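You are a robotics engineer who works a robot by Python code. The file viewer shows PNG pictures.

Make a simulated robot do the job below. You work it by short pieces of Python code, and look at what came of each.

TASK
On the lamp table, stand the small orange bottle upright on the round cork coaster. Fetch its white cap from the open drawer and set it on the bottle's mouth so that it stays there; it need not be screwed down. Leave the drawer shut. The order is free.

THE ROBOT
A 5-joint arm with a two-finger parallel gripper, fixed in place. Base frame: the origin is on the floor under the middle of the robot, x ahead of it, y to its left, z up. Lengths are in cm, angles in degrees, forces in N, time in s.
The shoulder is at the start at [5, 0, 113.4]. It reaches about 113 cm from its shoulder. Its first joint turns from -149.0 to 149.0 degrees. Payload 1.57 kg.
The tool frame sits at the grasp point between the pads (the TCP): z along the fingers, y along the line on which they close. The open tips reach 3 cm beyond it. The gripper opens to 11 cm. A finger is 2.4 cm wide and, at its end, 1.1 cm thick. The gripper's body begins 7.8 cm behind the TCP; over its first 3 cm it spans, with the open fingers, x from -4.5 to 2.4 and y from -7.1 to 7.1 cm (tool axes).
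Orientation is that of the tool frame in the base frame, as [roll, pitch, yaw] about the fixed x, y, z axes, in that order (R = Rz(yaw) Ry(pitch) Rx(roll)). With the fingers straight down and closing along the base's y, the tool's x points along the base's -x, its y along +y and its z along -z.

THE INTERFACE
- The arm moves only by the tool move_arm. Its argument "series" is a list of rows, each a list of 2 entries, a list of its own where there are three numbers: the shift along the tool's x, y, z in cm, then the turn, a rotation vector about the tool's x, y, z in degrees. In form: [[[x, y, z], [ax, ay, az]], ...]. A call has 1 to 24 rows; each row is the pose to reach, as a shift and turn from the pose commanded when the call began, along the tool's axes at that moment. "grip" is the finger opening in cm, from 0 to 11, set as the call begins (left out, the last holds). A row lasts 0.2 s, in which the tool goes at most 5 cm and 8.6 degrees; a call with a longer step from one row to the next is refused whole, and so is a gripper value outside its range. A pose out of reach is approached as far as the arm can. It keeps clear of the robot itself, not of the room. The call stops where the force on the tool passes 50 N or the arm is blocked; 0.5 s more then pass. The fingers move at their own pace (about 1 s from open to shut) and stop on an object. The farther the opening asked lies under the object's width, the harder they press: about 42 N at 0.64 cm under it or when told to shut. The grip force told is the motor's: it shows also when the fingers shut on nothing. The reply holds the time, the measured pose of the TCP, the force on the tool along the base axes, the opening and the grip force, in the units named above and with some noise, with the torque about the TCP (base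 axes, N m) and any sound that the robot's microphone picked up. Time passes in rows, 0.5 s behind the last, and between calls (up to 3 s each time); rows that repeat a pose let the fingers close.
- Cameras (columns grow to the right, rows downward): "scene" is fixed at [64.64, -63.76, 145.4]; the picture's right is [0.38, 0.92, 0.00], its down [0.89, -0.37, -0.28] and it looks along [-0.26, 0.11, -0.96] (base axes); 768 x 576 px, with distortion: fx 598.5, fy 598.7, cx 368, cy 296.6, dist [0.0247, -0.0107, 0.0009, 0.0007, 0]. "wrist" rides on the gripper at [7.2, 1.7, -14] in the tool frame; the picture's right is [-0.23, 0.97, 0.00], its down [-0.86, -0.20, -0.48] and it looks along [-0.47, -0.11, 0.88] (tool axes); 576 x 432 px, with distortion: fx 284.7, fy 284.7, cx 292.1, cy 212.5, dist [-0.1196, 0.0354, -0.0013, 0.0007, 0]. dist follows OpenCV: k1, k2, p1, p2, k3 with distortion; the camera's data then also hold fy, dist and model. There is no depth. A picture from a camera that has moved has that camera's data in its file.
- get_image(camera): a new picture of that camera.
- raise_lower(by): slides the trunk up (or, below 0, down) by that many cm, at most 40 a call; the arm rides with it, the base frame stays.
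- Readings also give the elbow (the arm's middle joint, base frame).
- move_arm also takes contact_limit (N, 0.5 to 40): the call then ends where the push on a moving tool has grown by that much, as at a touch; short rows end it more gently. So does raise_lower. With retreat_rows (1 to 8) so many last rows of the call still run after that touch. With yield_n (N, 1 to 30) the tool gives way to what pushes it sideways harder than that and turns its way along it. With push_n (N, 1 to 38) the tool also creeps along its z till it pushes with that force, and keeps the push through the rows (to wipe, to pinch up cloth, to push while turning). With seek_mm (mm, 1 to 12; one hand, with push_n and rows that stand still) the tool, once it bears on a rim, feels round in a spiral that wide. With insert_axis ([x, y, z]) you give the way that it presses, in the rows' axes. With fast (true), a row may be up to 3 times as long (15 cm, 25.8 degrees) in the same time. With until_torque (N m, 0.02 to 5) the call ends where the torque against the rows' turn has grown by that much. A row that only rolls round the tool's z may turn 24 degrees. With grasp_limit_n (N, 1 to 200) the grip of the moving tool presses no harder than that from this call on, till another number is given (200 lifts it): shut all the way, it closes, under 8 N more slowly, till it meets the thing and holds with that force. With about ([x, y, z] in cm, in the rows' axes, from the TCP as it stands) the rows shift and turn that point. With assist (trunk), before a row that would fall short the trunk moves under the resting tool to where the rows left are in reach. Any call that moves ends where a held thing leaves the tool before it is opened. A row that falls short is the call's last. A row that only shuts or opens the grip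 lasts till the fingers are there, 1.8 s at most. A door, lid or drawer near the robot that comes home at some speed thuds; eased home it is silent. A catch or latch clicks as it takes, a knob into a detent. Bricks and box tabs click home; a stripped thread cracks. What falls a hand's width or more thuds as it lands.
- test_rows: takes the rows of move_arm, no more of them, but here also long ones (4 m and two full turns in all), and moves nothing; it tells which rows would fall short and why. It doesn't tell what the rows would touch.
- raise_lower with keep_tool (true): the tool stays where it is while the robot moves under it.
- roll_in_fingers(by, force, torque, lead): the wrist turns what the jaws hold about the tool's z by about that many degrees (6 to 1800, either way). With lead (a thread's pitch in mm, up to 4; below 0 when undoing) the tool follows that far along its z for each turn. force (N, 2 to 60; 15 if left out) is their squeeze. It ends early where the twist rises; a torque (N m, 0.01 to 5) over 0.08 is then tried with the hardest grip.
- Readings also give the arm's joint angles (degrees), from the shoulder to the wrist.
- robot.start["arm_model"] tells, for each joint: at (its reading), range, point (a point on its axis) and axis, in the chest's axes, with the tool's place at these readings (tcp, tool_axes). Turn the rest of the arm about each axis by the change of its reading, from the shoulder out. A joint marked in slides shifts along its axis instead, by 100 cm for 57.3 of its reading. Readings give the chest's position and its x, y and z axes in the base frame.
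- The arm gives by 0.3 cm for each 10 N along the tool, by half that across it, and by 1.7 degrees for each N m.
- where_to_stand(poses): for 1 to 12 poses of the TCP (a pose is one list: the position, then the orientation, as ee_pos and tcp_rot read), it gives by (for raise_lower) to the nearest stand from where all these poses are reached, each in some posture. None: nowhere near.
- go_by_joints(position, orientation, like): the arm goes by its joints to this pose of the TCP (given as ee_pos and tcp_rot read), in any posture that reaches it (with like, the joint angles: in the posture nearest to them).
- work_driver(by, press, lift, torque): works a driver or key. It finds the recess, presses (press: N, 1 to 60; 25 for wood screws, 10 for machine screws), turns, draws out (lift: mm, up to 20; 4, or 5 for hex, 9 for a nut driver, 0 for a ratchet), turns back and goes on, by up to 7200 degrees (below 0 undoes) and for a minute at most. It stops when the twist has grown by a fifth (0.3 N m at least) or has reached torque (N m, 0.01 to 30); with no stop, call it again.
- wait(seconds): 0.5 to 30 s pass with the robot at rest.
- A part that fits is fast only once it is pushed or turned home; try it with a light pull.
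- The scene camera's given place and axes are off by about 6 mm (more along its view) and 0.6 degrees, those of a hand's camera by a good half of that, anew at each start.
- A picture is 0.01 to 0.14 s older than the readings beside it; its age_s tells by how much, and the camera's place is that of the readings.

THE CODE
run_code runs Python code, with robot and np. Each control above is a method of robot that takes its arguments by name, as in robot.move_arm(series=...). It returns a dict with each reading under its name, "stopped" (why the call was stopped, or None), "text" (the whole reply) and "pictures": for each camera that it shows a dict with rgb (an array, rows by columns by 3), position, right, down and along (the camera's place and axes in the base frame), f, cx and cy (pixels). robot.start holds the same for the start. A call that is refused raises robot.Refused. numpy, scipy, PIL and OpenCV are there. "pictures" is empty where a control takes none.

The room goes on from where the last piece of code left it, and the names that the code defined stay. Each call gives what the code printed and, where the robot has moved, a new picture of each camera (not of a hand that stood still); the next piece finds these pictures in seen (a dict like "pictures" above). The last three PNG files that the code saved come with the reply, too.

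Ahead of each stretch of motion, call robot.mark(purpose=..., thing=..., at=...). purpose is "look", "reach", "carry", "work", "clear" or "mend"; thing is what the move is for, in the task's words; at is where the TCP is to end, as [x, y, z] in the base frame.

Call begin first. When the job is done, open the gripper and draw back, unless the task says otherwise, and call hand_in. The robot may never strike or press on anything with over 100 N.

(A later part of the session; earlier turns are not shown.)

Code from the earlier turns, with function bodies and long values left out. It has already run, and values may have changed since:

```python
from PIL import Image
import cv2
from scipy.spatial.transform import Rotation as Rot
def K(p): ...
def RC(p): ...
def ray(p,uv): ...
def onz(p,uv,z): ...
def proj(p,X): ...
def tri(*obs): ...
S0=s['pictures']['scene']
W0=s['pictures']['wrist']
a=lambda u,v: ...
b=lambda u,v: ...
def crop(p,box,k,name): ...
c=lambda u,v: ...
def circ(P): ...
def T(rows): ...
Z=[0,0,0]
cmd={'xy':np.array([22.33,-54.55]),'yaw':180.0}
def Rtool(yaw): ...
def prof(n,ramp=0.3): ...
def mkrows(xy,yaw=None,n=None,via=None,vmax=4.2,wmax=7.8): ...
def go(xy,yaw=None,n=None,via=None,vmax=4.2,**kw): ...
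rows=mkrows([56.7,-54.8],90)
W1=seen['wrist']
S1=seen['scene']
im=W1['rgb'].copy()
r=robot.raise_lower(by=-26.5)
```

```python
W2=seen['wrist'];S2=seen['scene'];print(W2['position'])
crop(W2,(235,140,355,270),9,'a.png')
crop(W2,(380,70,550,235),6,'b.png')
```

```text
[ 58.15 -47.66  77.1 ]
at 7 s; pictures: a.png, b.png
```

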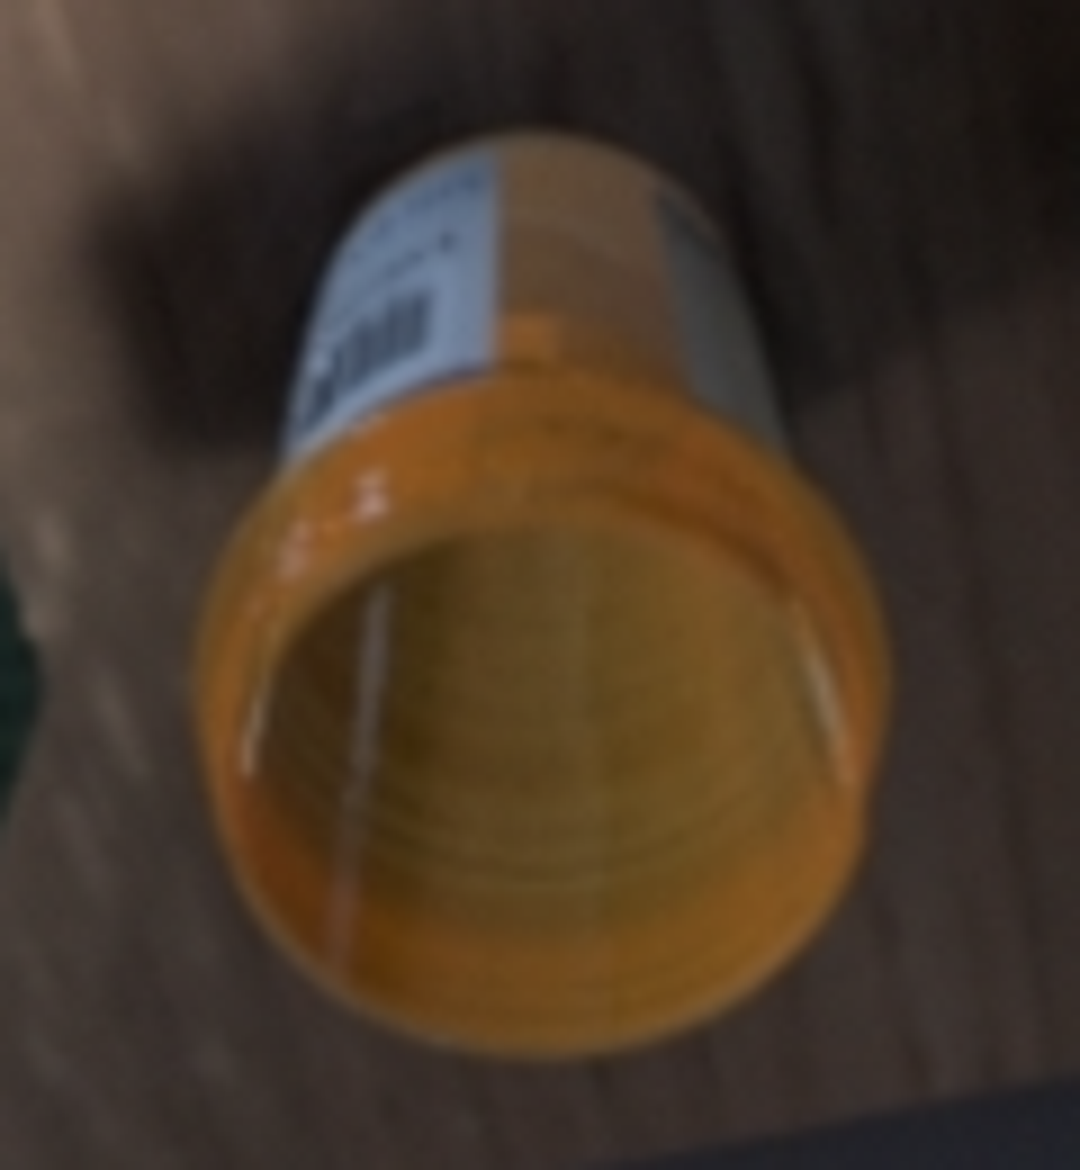

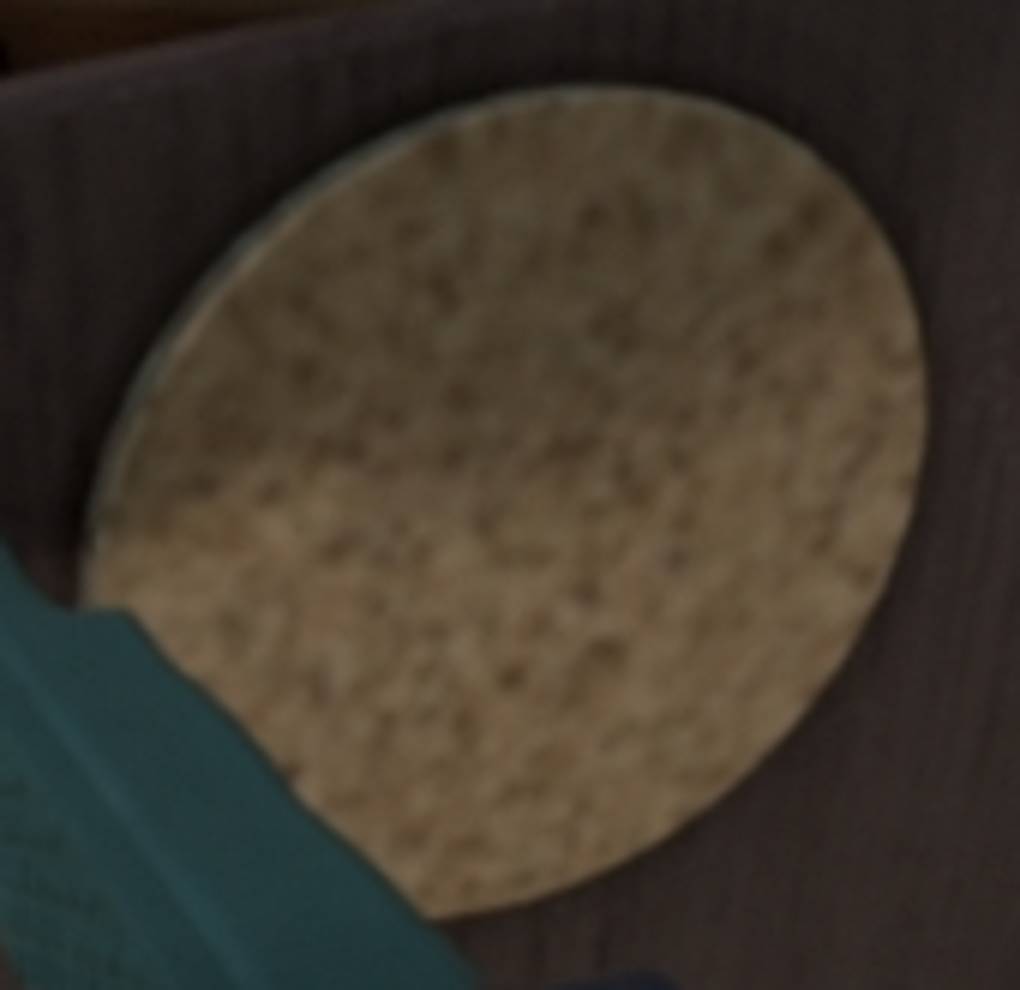

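```python
def cm(x0,y0,k): return lambda u,v:(x0+(u+.5)/k-.5,y0+(v+.5)/k-.5)
d=cm(235,140,9);e=cm(380,70,6);f1=cm(260,55,8)
co2=[(165,372),(300,212),(470,115),(620,92),(800,148),(905,270),(927,410),(880,590),(720,800),(560,892),(108,510)]
co1=[(630,420),(712,222),(820,142),(920,118),(1060,165),(1158,350),(1100,550),(870,668),(720,615)]
for z in (56.5,57,57.5,58,58.5):
    print(z,'coaster W2',circ([onz(W2,e(*q),z) for q in co2]),'W1',circ([onz(W1,f1(*q),z) for q in co1]))
rim=[(225,800),(270,920),(400,1025),(545,1060),(700,1022),(820,920),(865,800),(545,485),(700,520),(400,520)]
col=[(197,680),(215,580),(290,470),(400,395),(545,365),(700,405),(800,480),(870,590),(890,690)]
base=[(345,235),(420,160),(530,128),(640,160),(715,228)]
for z in (62,63,63.5,64,64.5,65):
    print(z,'rim',circ([onz(W2,d(*q),z) for q in rim]),'collar',circ([onz(W2,d(*q),z) for q in col]))
for z in (56.5,57,57.5): print(z,'base',circ([onz(W2,d(*q),z) for q in base]), onz(W2,d(530,128),z).round(2))
for z in (62,63,64,65): print(z,'W1 top',circ([onz(W1,f1(*q),z) for q in [(147,530),(175,610),(270,657),(360,615),(392,520)]]))
```

```text
56.5 coaster W2 (array([ 69.83, -57.33]), np.float64(5.61), np.float64(0.027)) W1 (array([ 69.18, -57.02]), np.float64(5.3), np.float64(0.034))
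57 coaster W2 (array([ 69.55, -57.1 ]), np.float64(5.47), np.float64(0.026)) W1 (array([ 69.07, -56.92]), np.float64(5.25), np.float64(0.034))
57.5 coaster W2 (array([ 69.26, -56.86]), np.float64(5.34), np.float64(0.025)) W1 (array([ 68.95, -56.82]), np.float64(5.19), np.float64(0.033))
58 coaster W2 (array([ 68.98, -56.63]), np.float64(5.2), np.float64(0.025)) W1 (array([ 68.84, -56.72]), np.float64(5.13), np.float64(0.033))
58.5 coaster W2 (array([ 68.7 , -56.39]), np.float64(5.07), np.float64(0.024)) W1 (array([ 68.72, -56.62]), np.float64(5.08), np.float64(0.033))
62 rim (array([ 56.23, -56.81]), np.float64(2.28), np.float64(0.038)) collar (array([ 56.38, -56.03]), np.float64(2.33), np.float64(0.024))
63 rim (array([ 56.36, -56.2 ]), np.float64(2.13), np.float64(0.036)) collar (array([ 56.49, -55.48]), np.float64(2.18), np.float64(0.023))
63.5 rim (array([ 56.42, -55.9 ]), np.float64(2.05), np.float64(0.035)) collar (array([ 56.55, -55.2 ]), np.float64(2.1), np.float64(0.022))
64 rim (array([ 56.49, -55.6 ]), np.float64(1.98), np.float64(0.033)) collar (array([ 56.61, -54.92]), np.float64(2.02), np.float64(0.021))
64.5 rim (array([ 56.55, -55.29]), np.float64(1.9), np.float64(0.032)) collar (array([ 56.67, -54.64]), np.float64(1.95), np.float64(0.02))
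65 rim (array([ 56.61, -54.99]), np.float64(1.83), np.float64(0.031)) collar (array([ 56.73, -54.37]), np.float64(1.87), np.float64(0.02))
56.5 base (array([ 56.43, -55.63]), np.float64(1.81), np.float64(0.011)) [ 56.84 -53.85  56.5 ]
57 base (array([ 56.47, -55.43]), np.float64(1.77), np.float64(0.01)) [ 56.87 -53.7   57.  ]
57.5 base (array([ 56.52, -55.24]), np.float64(1.72), np.float64(0.01)) [ 56.9  -53.55  57.5 ]
62 W1 top (array([ 56.65, -55.69]), np.float64(2.19), np.float64(0.011))
63 W1 top (array([ 56.69, -55.5 ]), np.float64(2.13), np.float64(0.011))
64 W1 top (array([ 56.73, -55.31]), np.float64(2.08), np.float64(0.01))
65 W1 top (array([ 56.77, -55.12]), np.float64(2.03), np.float64(0.01))
at 7 s; pictures: none, as the robot has not moved
```

```python
r=robot.move_arm(series=[[Z,Z]],grip=0,grasp_limit_n=12);print(r['text'])
W3=robot.get_image(camera='wrist')['pictures']['wrist'];crop(W3,(215,130,375,280),6,'a.png')
if 3.0<r['width']<4.6:
    robot.mark(purpose='carry',thing='small orange bottle',at=[68.8,-56.3,63.6])
    r=robot.raise_lower(by=3.0);print(r['text'])
```

```text
time_s: 10.6
ee_pos: [56.68, -55.04, 63.07]
tcp_rot: [179.7, -0.1, 90.0]
force: [1.0, 0.6, 0.0]
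mean force: [-0.02, -0.1, -0.04]
ft_torque: [0.02, 0.0, -0.01]
width: 3.45
grasp_force: 10.6
joint angles: [46.9, 0.0, 0.0, 13.4, 0.2, -89.9, 43.2]
elbow: [49.74, -47.78, 86.72]
joints allow a turn about the tool's z of: [130.0, -210.0]
trunk travel left (down, up): [-36.4, 60.6]
chest position: [0.05, 0.01, 86.88]
chest axes: [[1.0, 0.0002, 0.0001], [-0.0002, 1.0, 0.0], [-0.0001, 0.0, 1.0]]
time_s: 11.6
ee_pos: [56.65, -54.91, 66.02]
tcp_rot: [179.7, -0.1, 90.0]
force: [-0.1, -0.3, -0.1]
ft_torque: [0.0, -0.01, -0.02]
width: 3.45
grasp_force: 10.3
joint angles: [46.9, 0.0, 0.0, 13.4, 0.2, -89.9, 43.2]
elbow: [49.48, -47.62, 90.03]
trunk travel left (down, up): [-39.4, 57.6]
chest position: [0.01, 0.0, 89.95]
chest axes: [[1.0, 0.0002, 0.0001], [-0.0002, 1.0, 0.0], [-0.0001, 0.0, 1.0]]
at 12 s; pictures: scene, wrist, a.png
```

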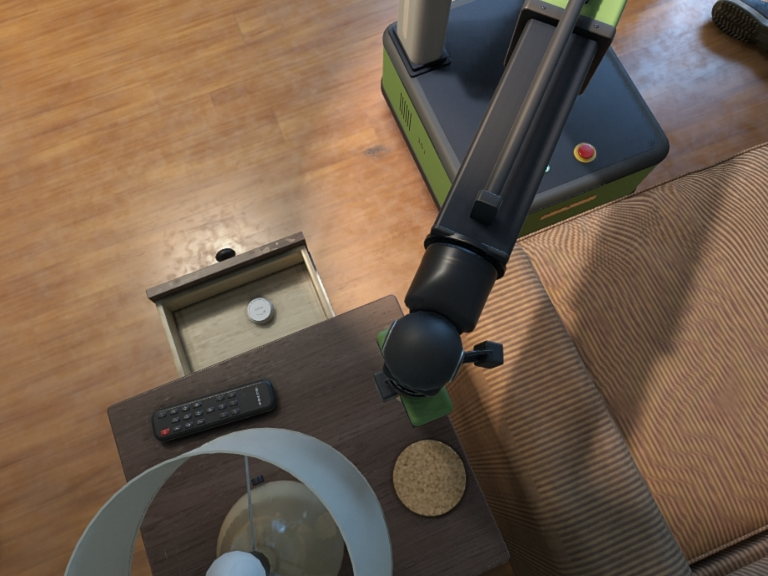

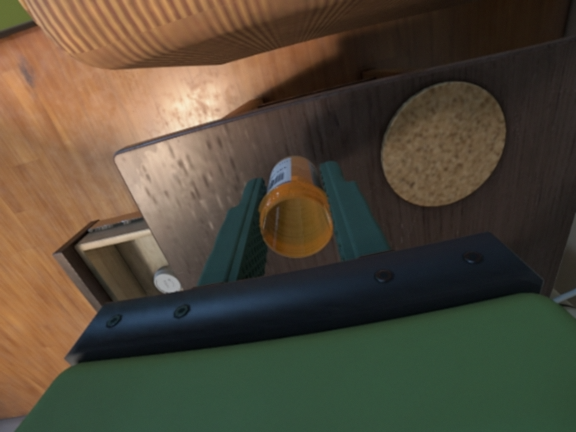

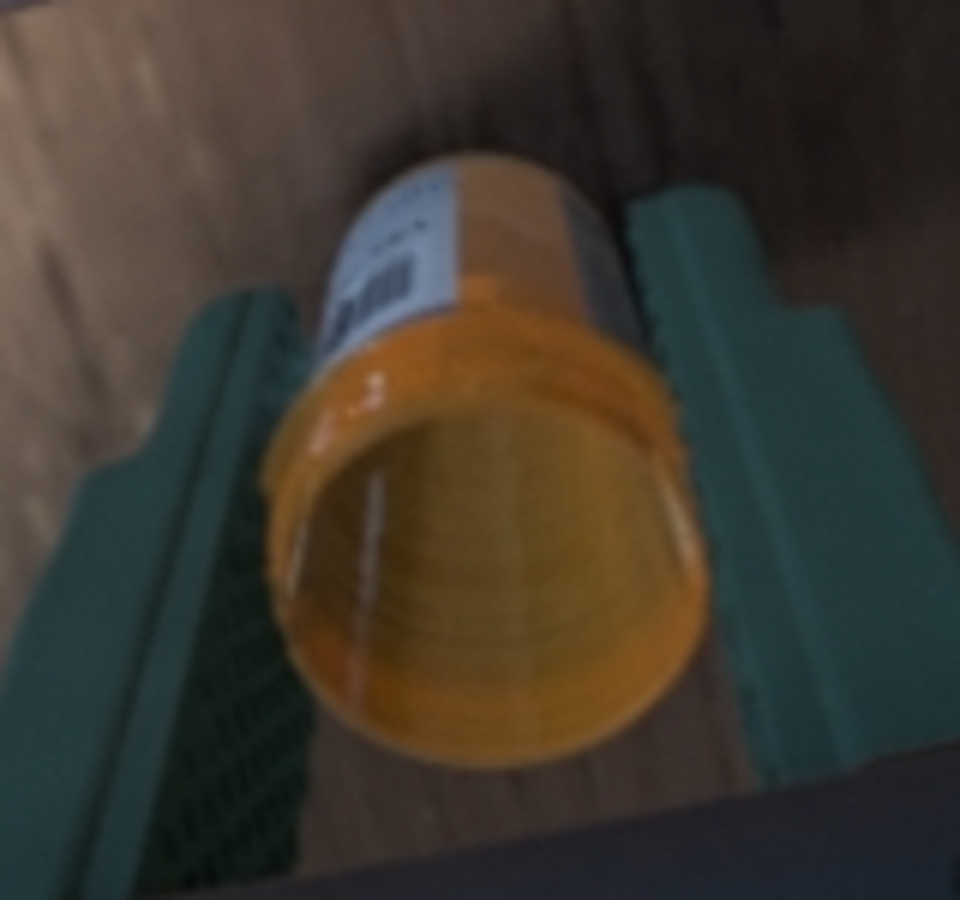

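```python
print(robot.test_rows(series=mkrows([68.8,-56.2],n=7))['text'])
r=go([68.8,-56.2],n=7,contact_limit=None) if False else go([68.8,-56.2],n=7)
W4=robot.get_image(camera='wrist')['pictures']['wrist'];crop(W4,(200,70,400,280),5,'a.png')
if r['stopped'] is None:
    r=robot.raise_lower(by=-3.0,contact_limit=3);print(r['text'])
```

```text
every row is in reach
time_s: 13.5
ee_pos: [68.78, -56.46, 66.08]
tcp_rot: [179.8, -0.1, 89.9]
force: [-0.5, 0.1, -0.2]
ft_torque: [0.01, 0.02, -0.02]
width: 3.45
grasp_force: 10.7
joint angles: [41.6, 0.0, 0.0, 19.0, 0.2, -89.9, 48.5]
elbow: [61.71, -49.96, 90.1]
joints allow a turn about the tool's z of: [120.0, -220.0]
trunk travel left (down, up): [-39.4, 57.6]
chest position: [0.01, 0.0, 90.0]
chest axes: [[1.0, 0.0002, 0.0001], [-0.0002, 1.0, 0.0], [-0.0001, 0.0, 1.0]]
time_s: 15.9
ee_pos: [68.72, -56.33, 63.66]
tcp_rot: [179.7, -0.1, 90.0]
force: [-0.1, 0.4, 0.6]
ft_torque: [0.01, 0.02, 0.0]
width: 3.48
grasp_force: 10.3
joint angles: [41.6, 0.0, 0.0, 18.9, 0.2, -89.9, 48.5]
elbow: [61.32, -49.86, 87.24]
trunk travel left (down, up): [-37.0, 60.0]
chest position: [-0.05, 0.1, 87.4]
chest axes: [[1.0, 0.0001, 0.0002], [-0.0001, 1.0, -0.0001], [-0.0002, 0.0001, 1.0]]
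stopped: the force on the tool changed by as much as was asked; the commanded pose is now the measured one
at 16 s; pictures: scene, wrist, a.png
```

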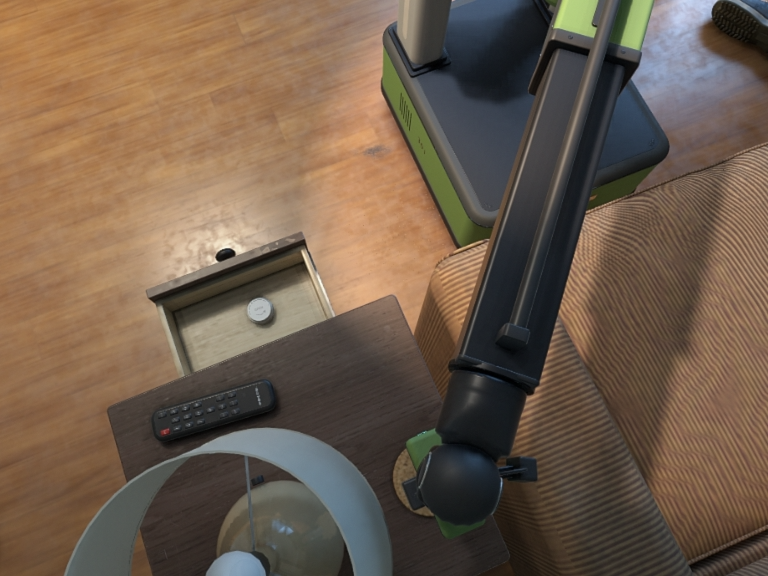

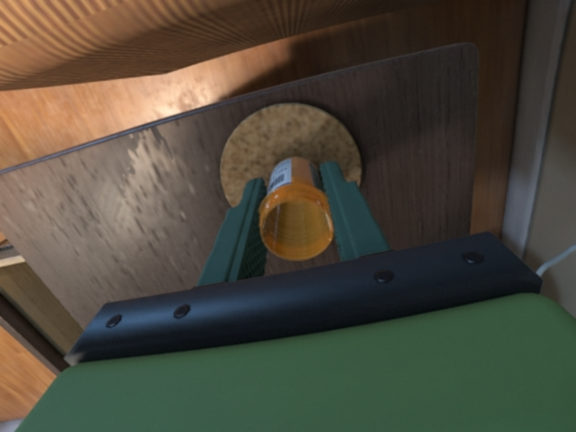

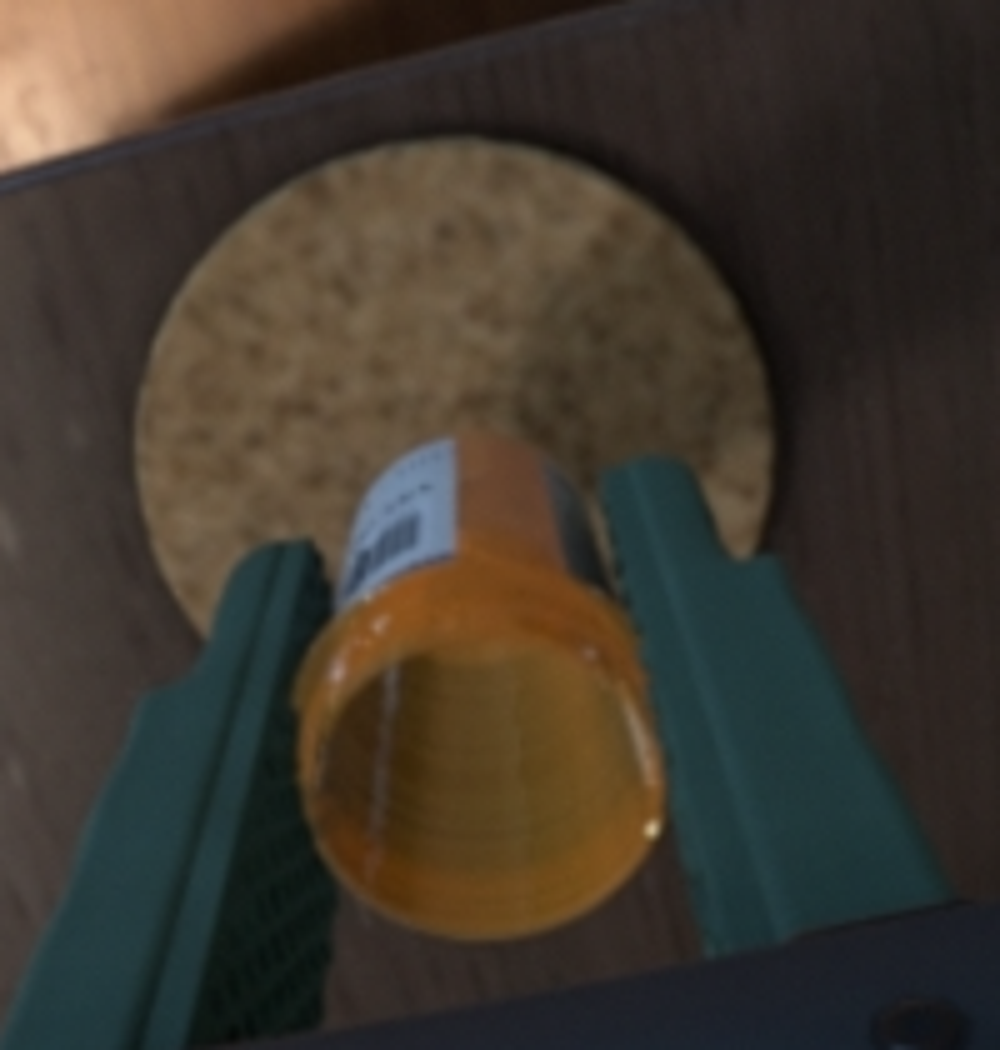

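```python
cmd['xy']=np.array([68.76,-56.38])
robot.mark(purpose='clear',thing='small orange bottle',at=[68.8,-56.4,71.1])
r=robot.move_arm(series=[[Z,Z]],grip=7.0);print(r['text'])
W5=robot.get_image(camera='wrist')['pictures']['wrist'];crop(W5,(215,90,375,280),6,'a.png')
r=robot.raise_lower(by=7.5);print(r['text'])
def clear(rows):
    R=Rtool(cmd['yaw']);out=[]
    for sh,tu in rows:
        p=cmd['xy']+(R@np.array(sh))[:2];Rn=Rtool(cmd['yaw']-tu[2])
        pts=[p+(Rn@np.array([x,y,0]))[:2] for x in (-5,3) for y in np.linspace(-7.3,7.3,9)]
        out.append(min(np.linalg.norm(q-[68.7,-77.3]) for q in pts)-13.2)
    return np.round(out,1)
print(clear(mkrows([34.2,-70.7],180,via=[45,-53])))
```

```text
time_s: 16.6
ee_pos: [68.71, -56.34, 63.66]
tcp_rot: [179.7, -0.1, 90.0]
force: [-0.6, -0.6, 0.0]
mean force: [0.22, 0.06, -0.02]
ft_torque: [0.01, 0.0, 0.02]
width: 6.96
grasp_force: 0.1
joint angles: [41.6, 0.0, 0.0, 18.9, 0.2, -89.9, 48.4]
elbow: [61.32, -49.86, 87.24]
joints allow a turn about the tool's z of: [120.0, -220.0]
trunk travel left (down, up): [-37.0, 60.0]
chest position: [-0.04, 0.1, 87.41]
chest axes: [[1.0, 0.0001, 0.0001], [-0.0001, 1.0, 0.0], [-0.0001, 0.0, 1.0]]
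time_s: 18.0
ee_pos: [68.74, -56.45, 71.24]
tcp_rot: [179.7, -0.1, 90.0]
force: [-0.5, 0.1, 0.5]
ft_torque: [-0.01, -0.03, 0.01]
width: 6.96
grasp_force: 0.2
joint angles: [41.6, 0.0, 0.0, 18.9, 0.2, -89.9, 48.4]
elbow: [61.07, -49.64, 95.09]
trunk travel left (down, up): [-44.5, 52.5]
chest position: [0.06, -0.01, 95.01]
chest axes: [[1.0, 0.0001, 0.0001], [-0.0001, 1.0, 0.0], [-0.0001, 0.0, 1.0]]
[ 2.8  3.2  3.9  5.   6.3  7.6  9.  10.4 11.7 12.9 14.  14.9 15.7 16.1
 16.3]
at 18 s; pictures: scene, wrist, a.png
```

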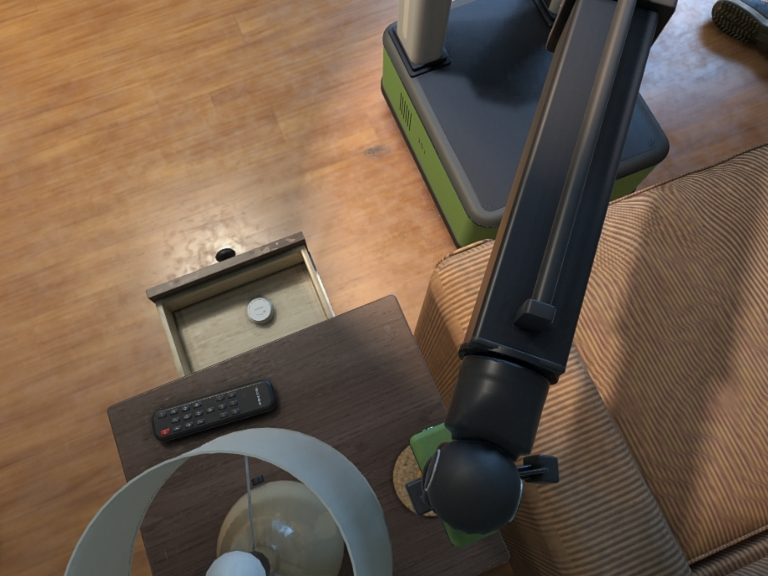

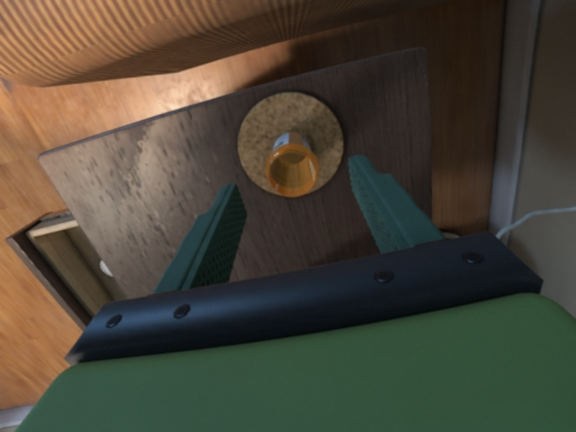

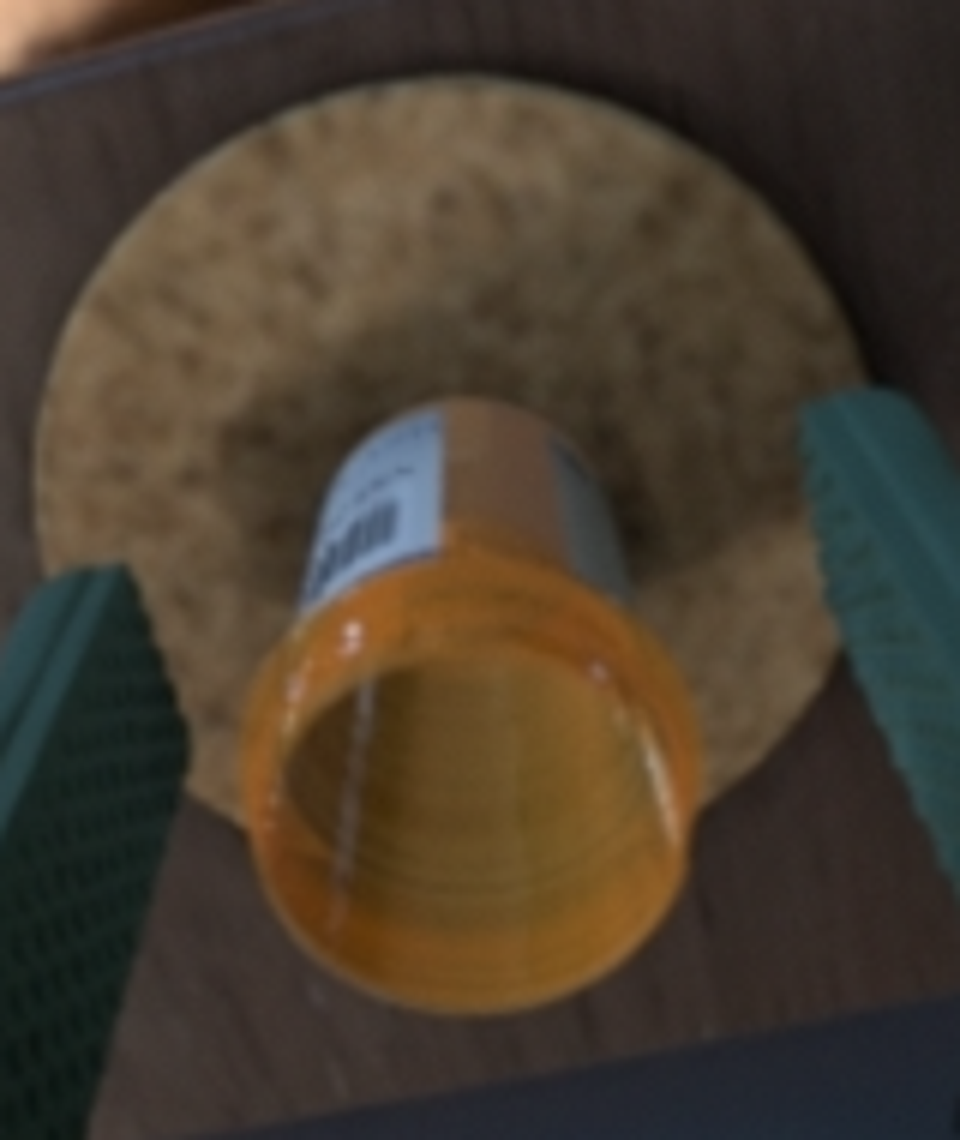

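```python
W6=seen['wrist']
robot.mark(purpose='reach',thing='white cap',at=[34.3,-70.7,51.8])
print(robot.test_rows(series=mkrows([34.3,-70.7],180,via=[46,-55]))['text'])
r=go([34.3,-70.7],180,via=[46,-55])
W7=robot.get_image(camera='wrist')['pictures']['wrist'];crop(W7,(190,60,400,210),6,'a.png')
```

```text
every row is in reach
time_s: 21.7
ee_pos: [34.25, -70.71, 71.19]
tcp_rot: [179.8, 0.3, -180.0]
force: [-0.8, -0.2, -0.4]
ft_torque: [0.0, -0.01, 0.01]
width: 6.96
grasp_force: 0.0
joint angles: [67.6, 0.0, 0.0, 14.1, 0.4, -90.1, -67.6]
elbow: [30.65, -61.57, 94.96]
joints allow a turn about the tool's z of: [0.0, 0.0]
trunk travel left (down, up): [-44.5, 52.5]
chest position: [0.05, -0.01, 95.0]
chest axes: [[1.0, 0.0001, 0.0002], [-0.0001, 1.0, 0.0], [-0.0002, 0.0, 1.0]]
at 22 s; pictures: scene, wrist, a.png
```

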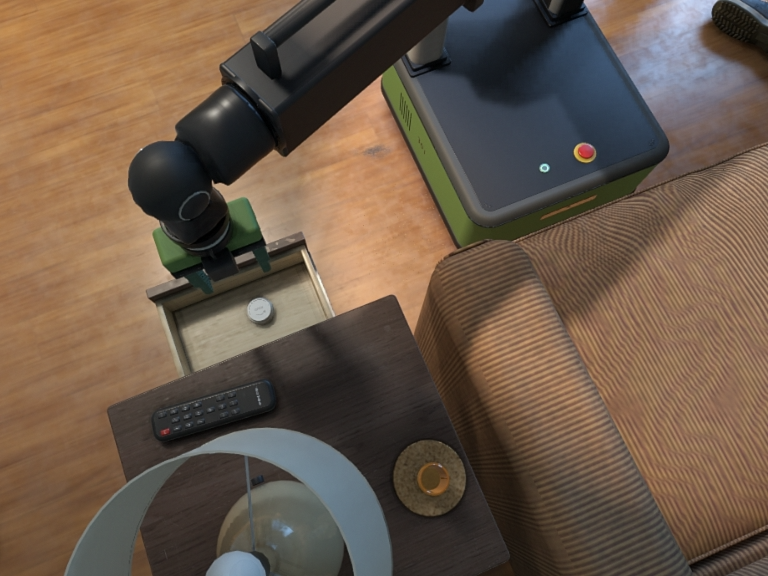

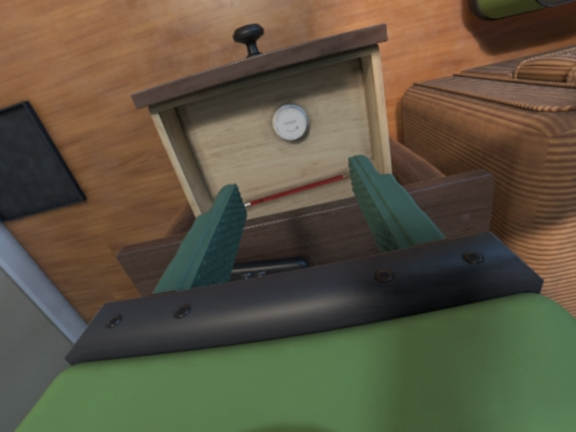

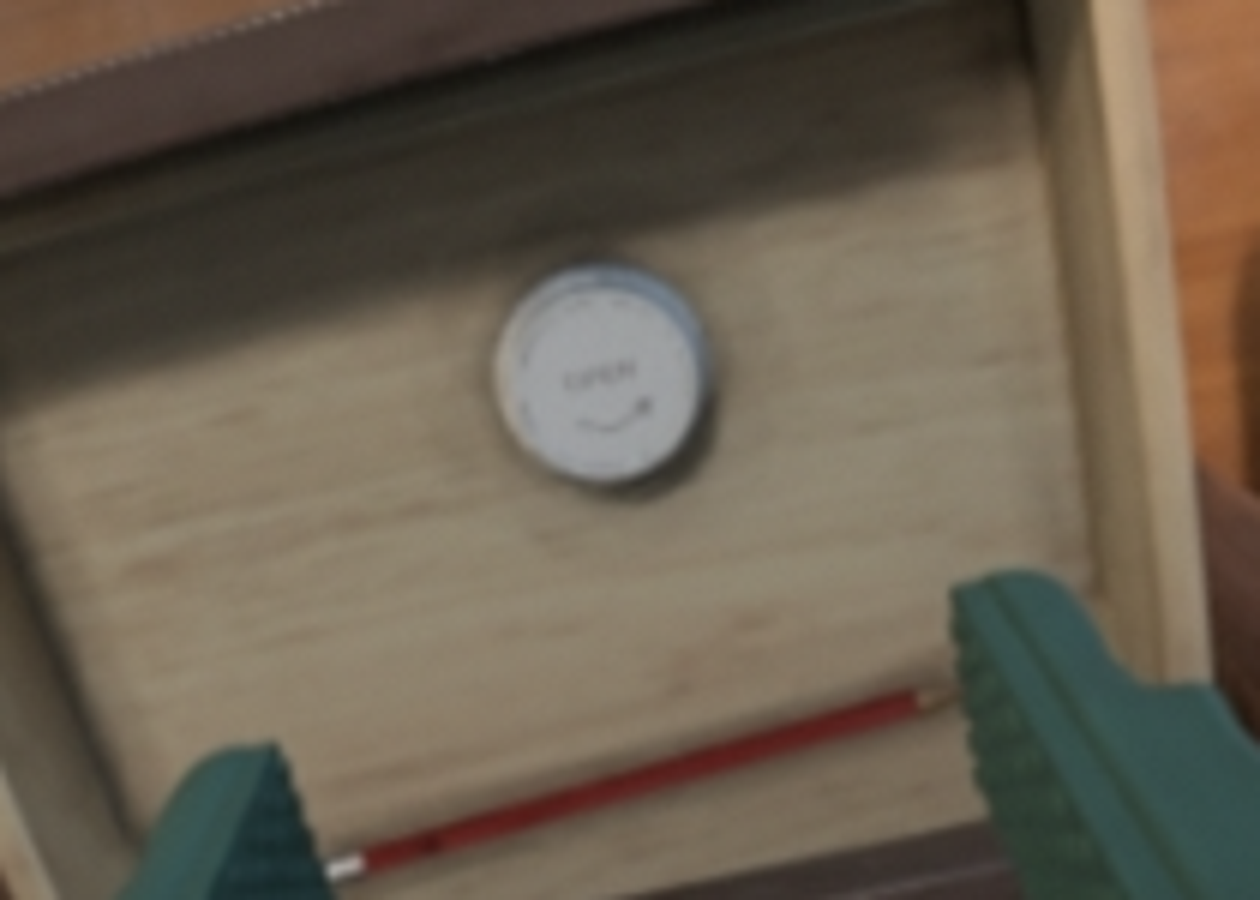

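```python
g=cm(190,60,6);h=cm(200,230,8)
print('cap top',tri((W7,g(606,384)),(S0,h(474,635))),tri((W7,g(606,384)),(S0,h(474,635)),(W0,b(517,335))))
print('arrow',tri((W7,g(645,405)),(S0,h(517,652))))
print('pencil tip',tri((W7,g(950,695)),(W0,b(690,445))))
print('floor R',tri((W7,g(1030,50)),(S0,h(835,258))))
print('front top R',tri((W7,(385.5,24)),(S0,h(813,14))),'L',tri((W7,(132,96)),(S0,a(138,270))))
print('knob',tri((W7,(248,33)),(S0,h(205,200))))
print('table corner',tri((W7,(493,173)),(S0,a(882,284))),tri((W7,(118,250)),(S0,a(22,626))))
for z in (48,49,50,51):
    print(z,'W7 top',circ([onz(W7,g(*q),z) for q in [(512,385),(540,455),(606,482),(675,450),(700,380),(670,310),(600,287),(535,318)]]),'S top',circ([onz(S0,h(*q),z) for q in [(378,640),(474,538),(570,635),(474,730),(405,567),(543,567),(543,703),(405,703)]]),
    'W7 base',circ([onz(W7,g(*q),z) for q in [(495,370),(525,297),(600,262),(680,295),(712,365)]]),'S base',circ([onz(S0,h(*q),z) for q in [(588,650),(565,720),(490,756),(425,738)]]))
```

```text
cap top (array([ 33.94, -70.73,  49.04]), [0.07, 0.07]) (array([ 34.03, -70.71,  49.44]), [0.18, 0.08, 0.13])
arrow (array([ 34.58, -70.04,  48.88]), [0.07, 0.07])
pencil tip (array([ 43.96, -64.39,  45.99]), [0.2, 0.2])
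floor R (array([ 29.32, -61.07,  49.32]), [0.33, 0.33])
front top R (array([ 25.64, -59.43,  53.66]), [0.01, 0.01]) L (array([ 26.05, -85.58,  55.14]), [0.05, 0.05])
knob (array([ 23.15, -72.79,  50.2 ]), [0.19, 0.19])
table corner (array([ 42.22, -50.05,  57.21]), [0.17, 0.17]) (array([ 42.15, -95.31,  57.18]), [0.07, 0.07])
48 W7 top (array([ 34.19, -70.87]), np.float64(2.05), np.float64(0.028)) S top (array([ 33.58, -70.73]), np.float64(2.06), np.float64(0.048)) W7 base (array([ 33.94, -70.86]), np.float64(2.31), np.float64(0.008)) S base (array([ 34.24, -70.63]), np.float64(2.09), np.float64(0.012))
49 W7 top (array([ 33.99, -70.82]), np.float64(2.0), np.float64(0.027)) S top (array([ 33.9 , -70.65]), np.float64(2.04), np.float64(0.047)) W7 base (array([ 33.75, -70.81]), np.float64(2.25), np.float64(0.008)) S base (array([ 34.55, -70.56]), np.float64(2.07), np.float64(0.012))
50 W7 top (array([ 33.79, -70.77]), np.float64(1.94), np.float64(0.026)) S top (array([ 34.22, -70.58]), np.float64(2.02), np.float64(0.047)) W7 base (array([ 33.56, -70.76]), np.float64(2.19), np.float64(0.007)) S base (array([ 34.87, -70.49]), np.float64(2.04), np.float64(0.012))
51 W7 top (array([ 33.6 , -70.72]), np.float64(1.89), np.float64(0.025)) S top (array([ 34.54, -70.51]), np.float64(2.0), np.float64(0.046)) W7 base (array([ 33.37, -70.72]), np.float64(2.12), np.float64(0.007)) S base (array([ 35.18, -70.42]), np.float64(2.02), np.float64(0.011))
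at 22 s; pictures: none, as the robot has not moved
```

```python
r=robot.raise_lower(by=-16.2);print(r['text'])
W8=robot.get_image(camera='wrist')['pictures']['wrist'];crop(W8,(220,110,380,240),8,'a.png')
```

```text
time_s: 24.0
ee_pos: [34.12, -70.78, 55.02]
tcp_rot: [179.8, 0.3, -180.0]
force: [0.4, -0.5, 0.2]
ft_torque: [-0.03, 0.01, 0.01]
width: 6.96
grasp_force: 0.2
joint angles: [67.6, 0.0, 0.0, 14.1, 0.4, -90.0, -67.6]
elbow: [30.0, -61.47, 78.94]
trunk travel left (down, up): [-28.3, 68.7]
chest position: [0.0, 0.03, 78.74]
chest axes: [[1.0, 0.0, 0.0002], [0.0, 1.0, 0.0], [-0.0002, 0.0, 1.0]]
at 24 s; pictures: scene, wrist, a.png
```

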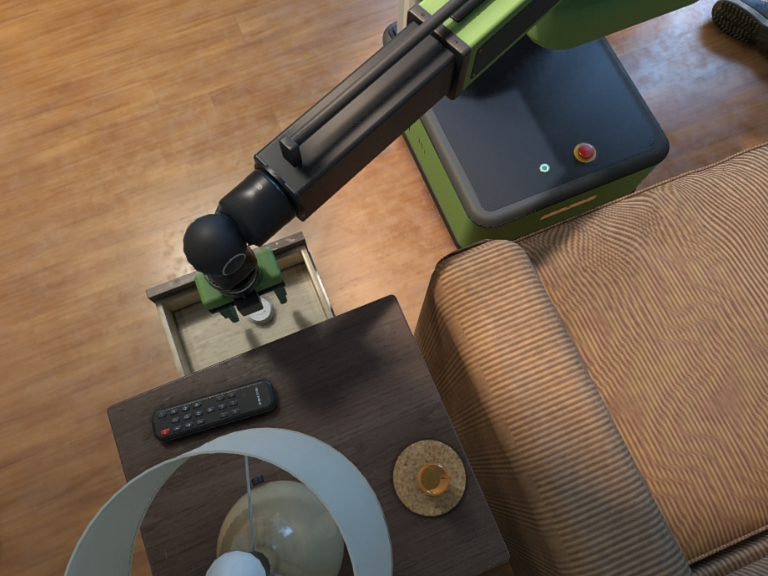

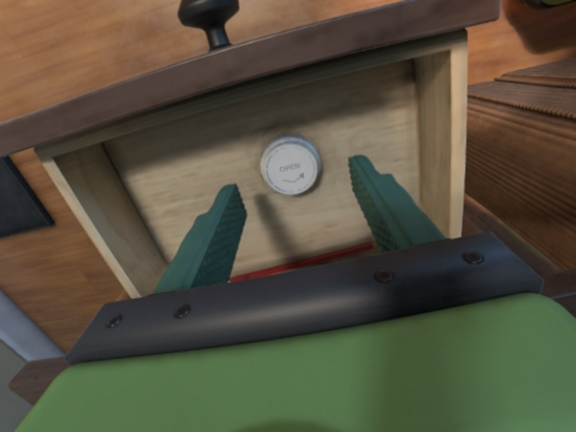

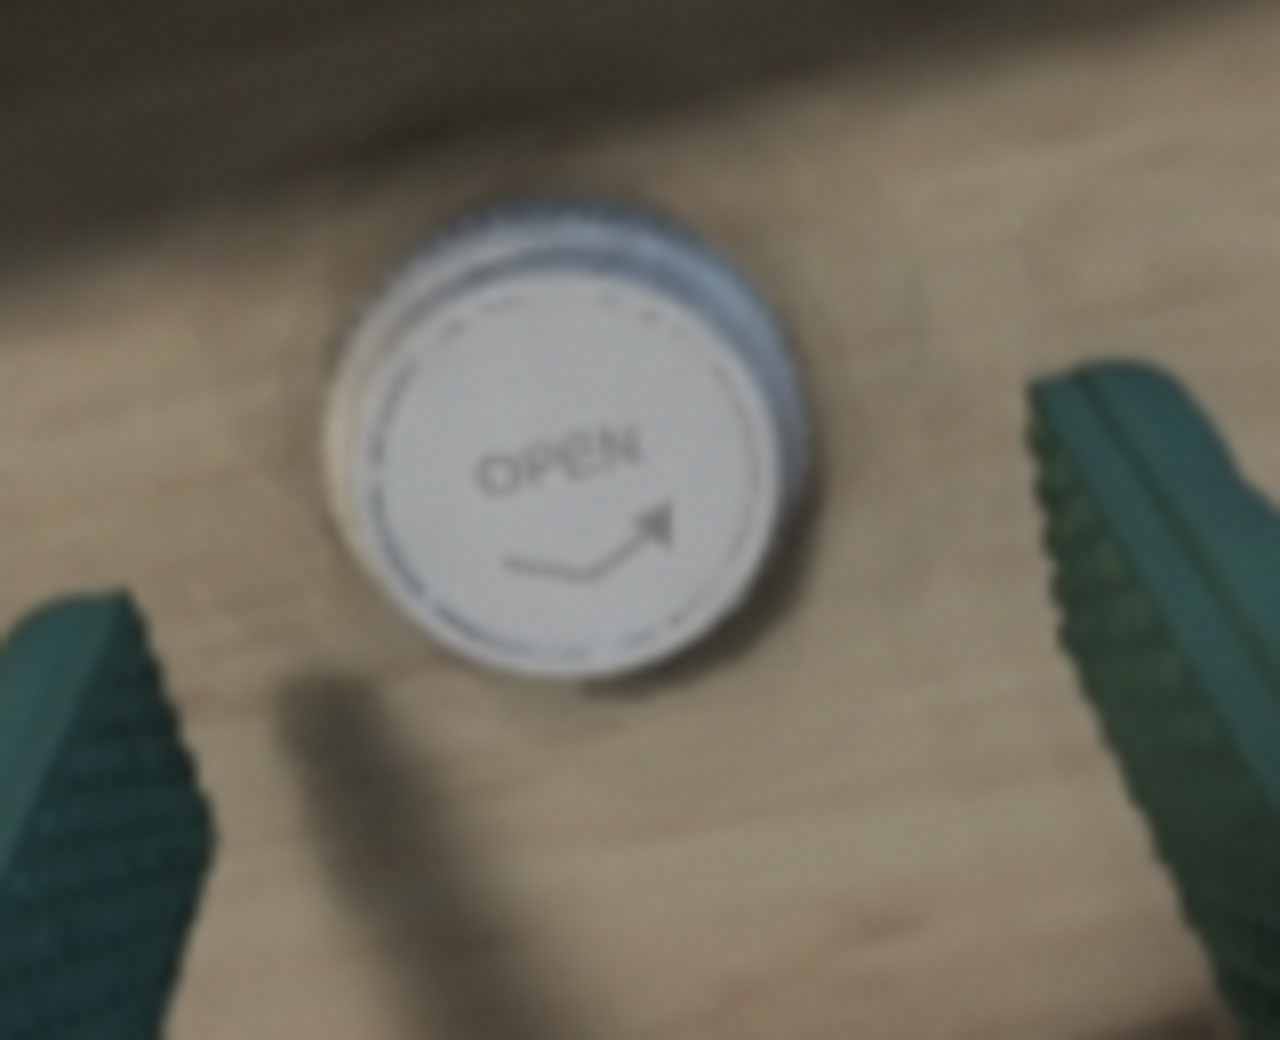

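```python
i8=cm(220,110,8);print(W8['position'],W7['position'])
top8=[(355,480),(400,345),(560,270),(700,315),(780,470),(730,610),(570,678),(420,625)]
sk8=[(325,460),(350,340),(440,240),(570,200),(700,235),(790,350),(808,440)]
for z in (47,48,49,49.5,50,50.5,51):
    print(z,'top8',circ([onz(W8,i8(*q),z) for q in top8]),'top7',circ([onz(W7,g(*q),z) for q in [(512,385),(540,455),(606,482),(675,450),(700,380),(670,310),(600,287),(535,318)]]),'skirt8',circ([onz(W8,i8(*q),z) for q in sk8]))
print('arrow',tri((W8,i8(658,525)),(W7,g(645,405))),tri((W8,i8(658,525)),(S0,h(517,652))))
print('floor R',tri((W8,(413,60)),(W7,g(1030,50))),tri((W8,(413,60)),(S0,h(835,258))))
print('floor L',tri((W8,(102,143)),(W7,(176,108))),tri((W8,(102,143)),(S0,a(222,338))))
# finger tips in tool frame
Wt={'position':np.array([7.2,1.7,-14.]),'right':np.array([-0.2283,0.9736,0]),'down':np.array([-0.8554,-0.2006,-0.4775]),'along':np.array([-0.465,-0.109,0.8786]),**{k:W8[k] for k in ('f','fy','cx','cy','dist')}}
for q in [(128,590),(215,830),(1032,385)]:
    print(onz(Wt,i8(*q),3.0).round(2))
```

```text
[ 26.87 -69.08  69.  ] [ 26.9  -69.12  85.1 ]
47 top8 (array([ 34.82, -70.93]), np.float64(2.2), np.float64(0.017)) top7 (array([ 34.38, -70.91]), np.float64(2.11), np.float64(0.028)) skirt8 (array([ 34.38, -70.83]), np.float64(2.44), np.float64(0.028))
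48 top8 (array([ 34.45, -70.85]), np.float64(2.1), np.float64(0.017)) top7 (array([ 34.19, -70.87]), np.float64(2.05), np.float64(0.028)) skirt8 (array([ 34.04, -70.75]), np.float64(2.33), np.float64(0.027))
49 top8 (array([ 34.09, -70.76]), np.float64(2.0), np.float64(0.016)) top7 (array([ 33.99, -70.82]), np.float64(2.0), np.float64(0.027)) skirt8 (array([ 33.7 , -70.67]), np.float64(2.22), np.float64(0.025))
49.5 top8 (array([ 33.91, -70.72]), np.float64(1.95), np.float64(0.015)) top7 (array([ 33.89, -70.79]), np.float64(1.97), np.float64(0.027)) skirt8 (array([ 33.53, -70.63]), np.float64(2.16), np.float64(0.025))
50 top8 (array([ 33.73, -70.68]), np.float64(1.9), np.float64(0.015)) top7 (array([ 33.79, -70.77]), np.float64(1.94), np.float64(0.026)) skirt8 (array([ 33.36, -70.59]), np.float64(2.11), np.float64(0.024))
50.5 top8 (array([ 33.55, -70.64]), np.float64(1.85), np.float64(0.015)) top7 (array([ 33.7 , -70.75]), np.float64(1.91), np.float64(0.026)) skirt8 (array([ 33.19, -70.55]), np.float64(2.05), np.float64(0.023))
51 top8 (array([ 33.37, -70.59]), np.float64(1.8), np.float64(0.014)) top7 (array([ 33.6 , -70.72]), np.float64(1.89), np.float64(0.025)) skirt8 (array([ 33.02, -70.51]), np.float64(2.0), np.float64(0.023))
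arrow (array([ 34.43, -70.05,  49.67]), [0.05, 0.05]) (array([ 34.65, -69.99,  49.11]), [0.03, 0.03])
floor R (array([ 29.  , -61.22,  48.71]), [0.48, 0.48]) (array([ 28.58, -60.75,  47.64]), [0.04, 0.04])
floor L (array([ 28.72, -84.51,  48.11]), [0.03, 0.03]) (array([ 28.78, -84.05,  48.59]), [0.12, 0.12])
[ 1.13 -3.48  3.  ]
[-1.15 -3.46  3.  ]
[1.17 3.88 3.  ]
at 24 s; pictures: none, as the robot has not moved
```

```python
r=robot.raise_lower(by=-3.8,contact_limit=4);print(r['text'])
W9=robot.get_image(camera='wrist')['pictures']['wrist'];crop(W9,(220,120,380,250),8,'a.png')
```

```text
time_s: 27.0
ee_pos: [34.22, -70.7, 51.19]
tcp_rot: [179.8, 0.3, -180.0]
force: [0.3, 0.5, 0.5]
ft_torque: [0.02, 0.0, 0.03]
width: 6.96
grasp_force: 0.1
joint angles: [67.6, 0.0, 0.0, 14.1, 0.4, -90.0, -67.6]
elbow: [30.3, -61.63, 75.03]
trunk travel left (down, up): [-24.5, 72.5]
chest position: [-0.05, -0.03, 74.85]
chest axes: [[1.0, 0.0, 0.0002], [0.0, 1.0, 0.0], [-0.0002, 0.0, 1.0]]
at 27 s; pictures: scene, wrist, a.png
```

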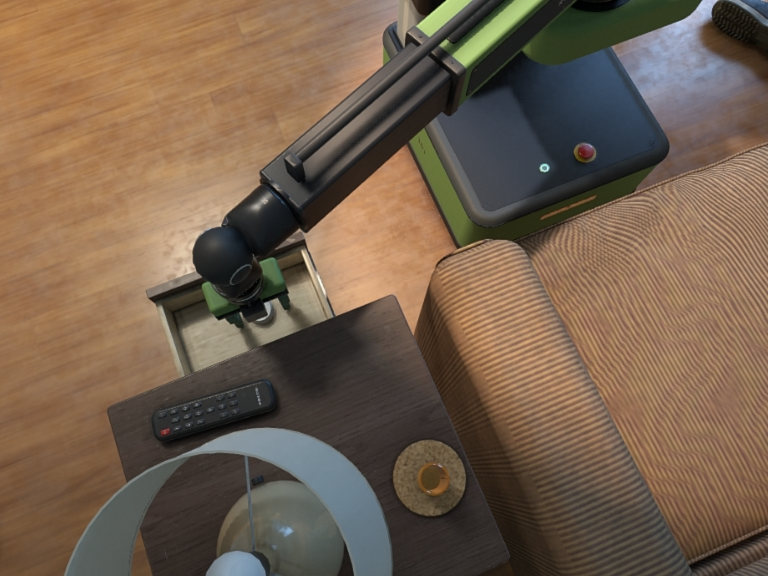

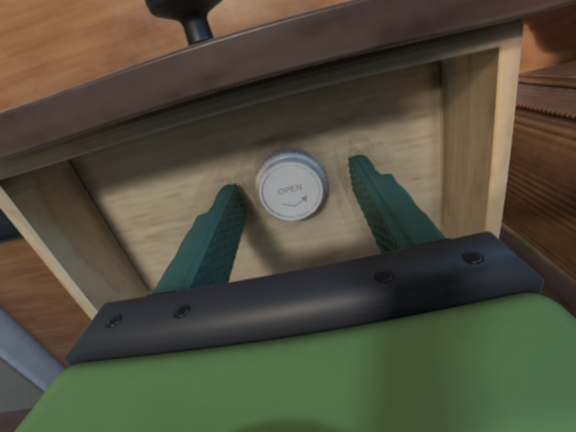

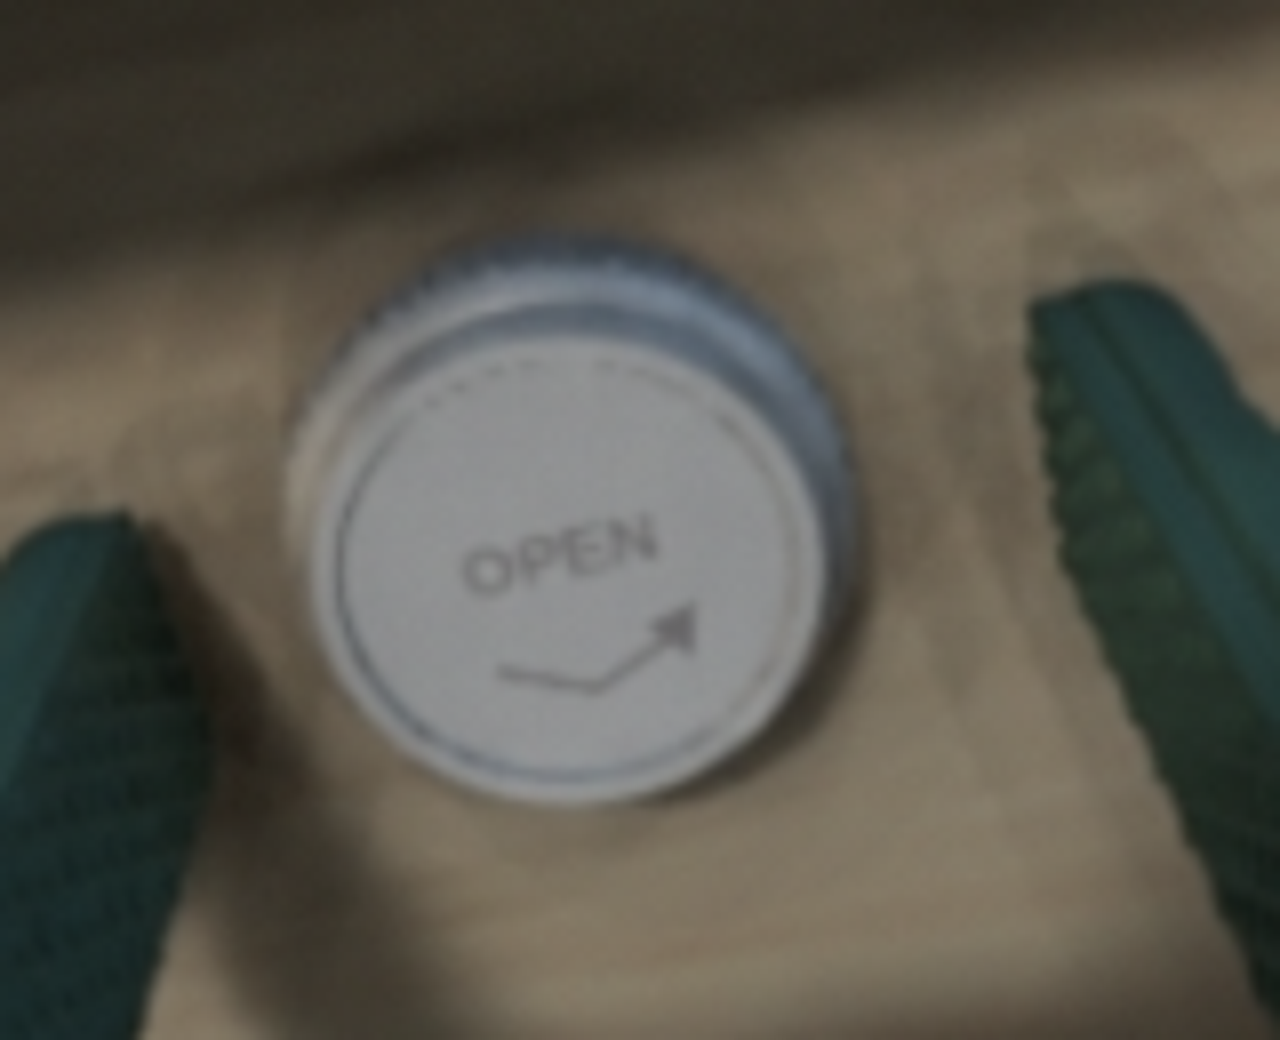

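```python
i9=cm(220,120,8)
top9=[(308,575),(365,420),(560,335),(730,390),(828,565),(770,725),(570,806),(385,740)]
for z in (49,49.5,50): print(z,circ([onz(W9,i9(*q),z) for q in top9]),circ([onz(Wt,i9(*q),51.2-z) for q in top9]))
r=robot.move_arm(series=[[[0.25,0,0],Z]],grip=0,grasp_limit_n=14);print(r['text'])
cmd['xy']=cmd['xy']+[-0.25,0]
W10=robot.get_image(camera='wrist')['pictures']['wrist'];crop(W10,(220,120,380,250),8,'a.png')
```

```text
49 (array([ 34.31, -70.95]), np.float64(2.02), np.float64(0.016)) (array([ 0.03, -0.08]), np.float64(2.03), np.float64(0.015))
49.5 (array([ 34.08, -70.9 ]), np.float64(1.95), np.float64(0.015)) (array([ 0.25, -0.03]), np.float64(1.96), np.float64(0.015))
50 (array([ 33.86, -70.84]), np.float64(1.89), np.float64(0.015)) (array([0.47, 0.03]), np.float64(1.9), np.float64(0.014))
time_s: 27.8
ee_pos: [33.89, -70.84, 51.17]
tcp_rot: [179.8, 0.4, -180.0]
force: [0.4, -0.3, -0.1]
ft_torque: [0.02, 0.01, 0.0]
width: 5.81
grasp_force: 0.2
joint angles: [67.8, 0.0, 0.0, 14.0, 0.4, -90.0, -67.8]
elbow: [29.88, -61.58, 75.04]
joints allow a turn about the tool's z of: [240.0, -100.0]
trunk travel left (down, up): [-24.5, 72.5]
chest position: [-0.05, -0.03, 74.84]
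chest axes: [[1.0, 0.0, 0.0002], [0.0, 1.0, 0.0], [-0.0002, 0.0, 1.0]]
at 28 s; pictures: scene, wrist, a.png
```

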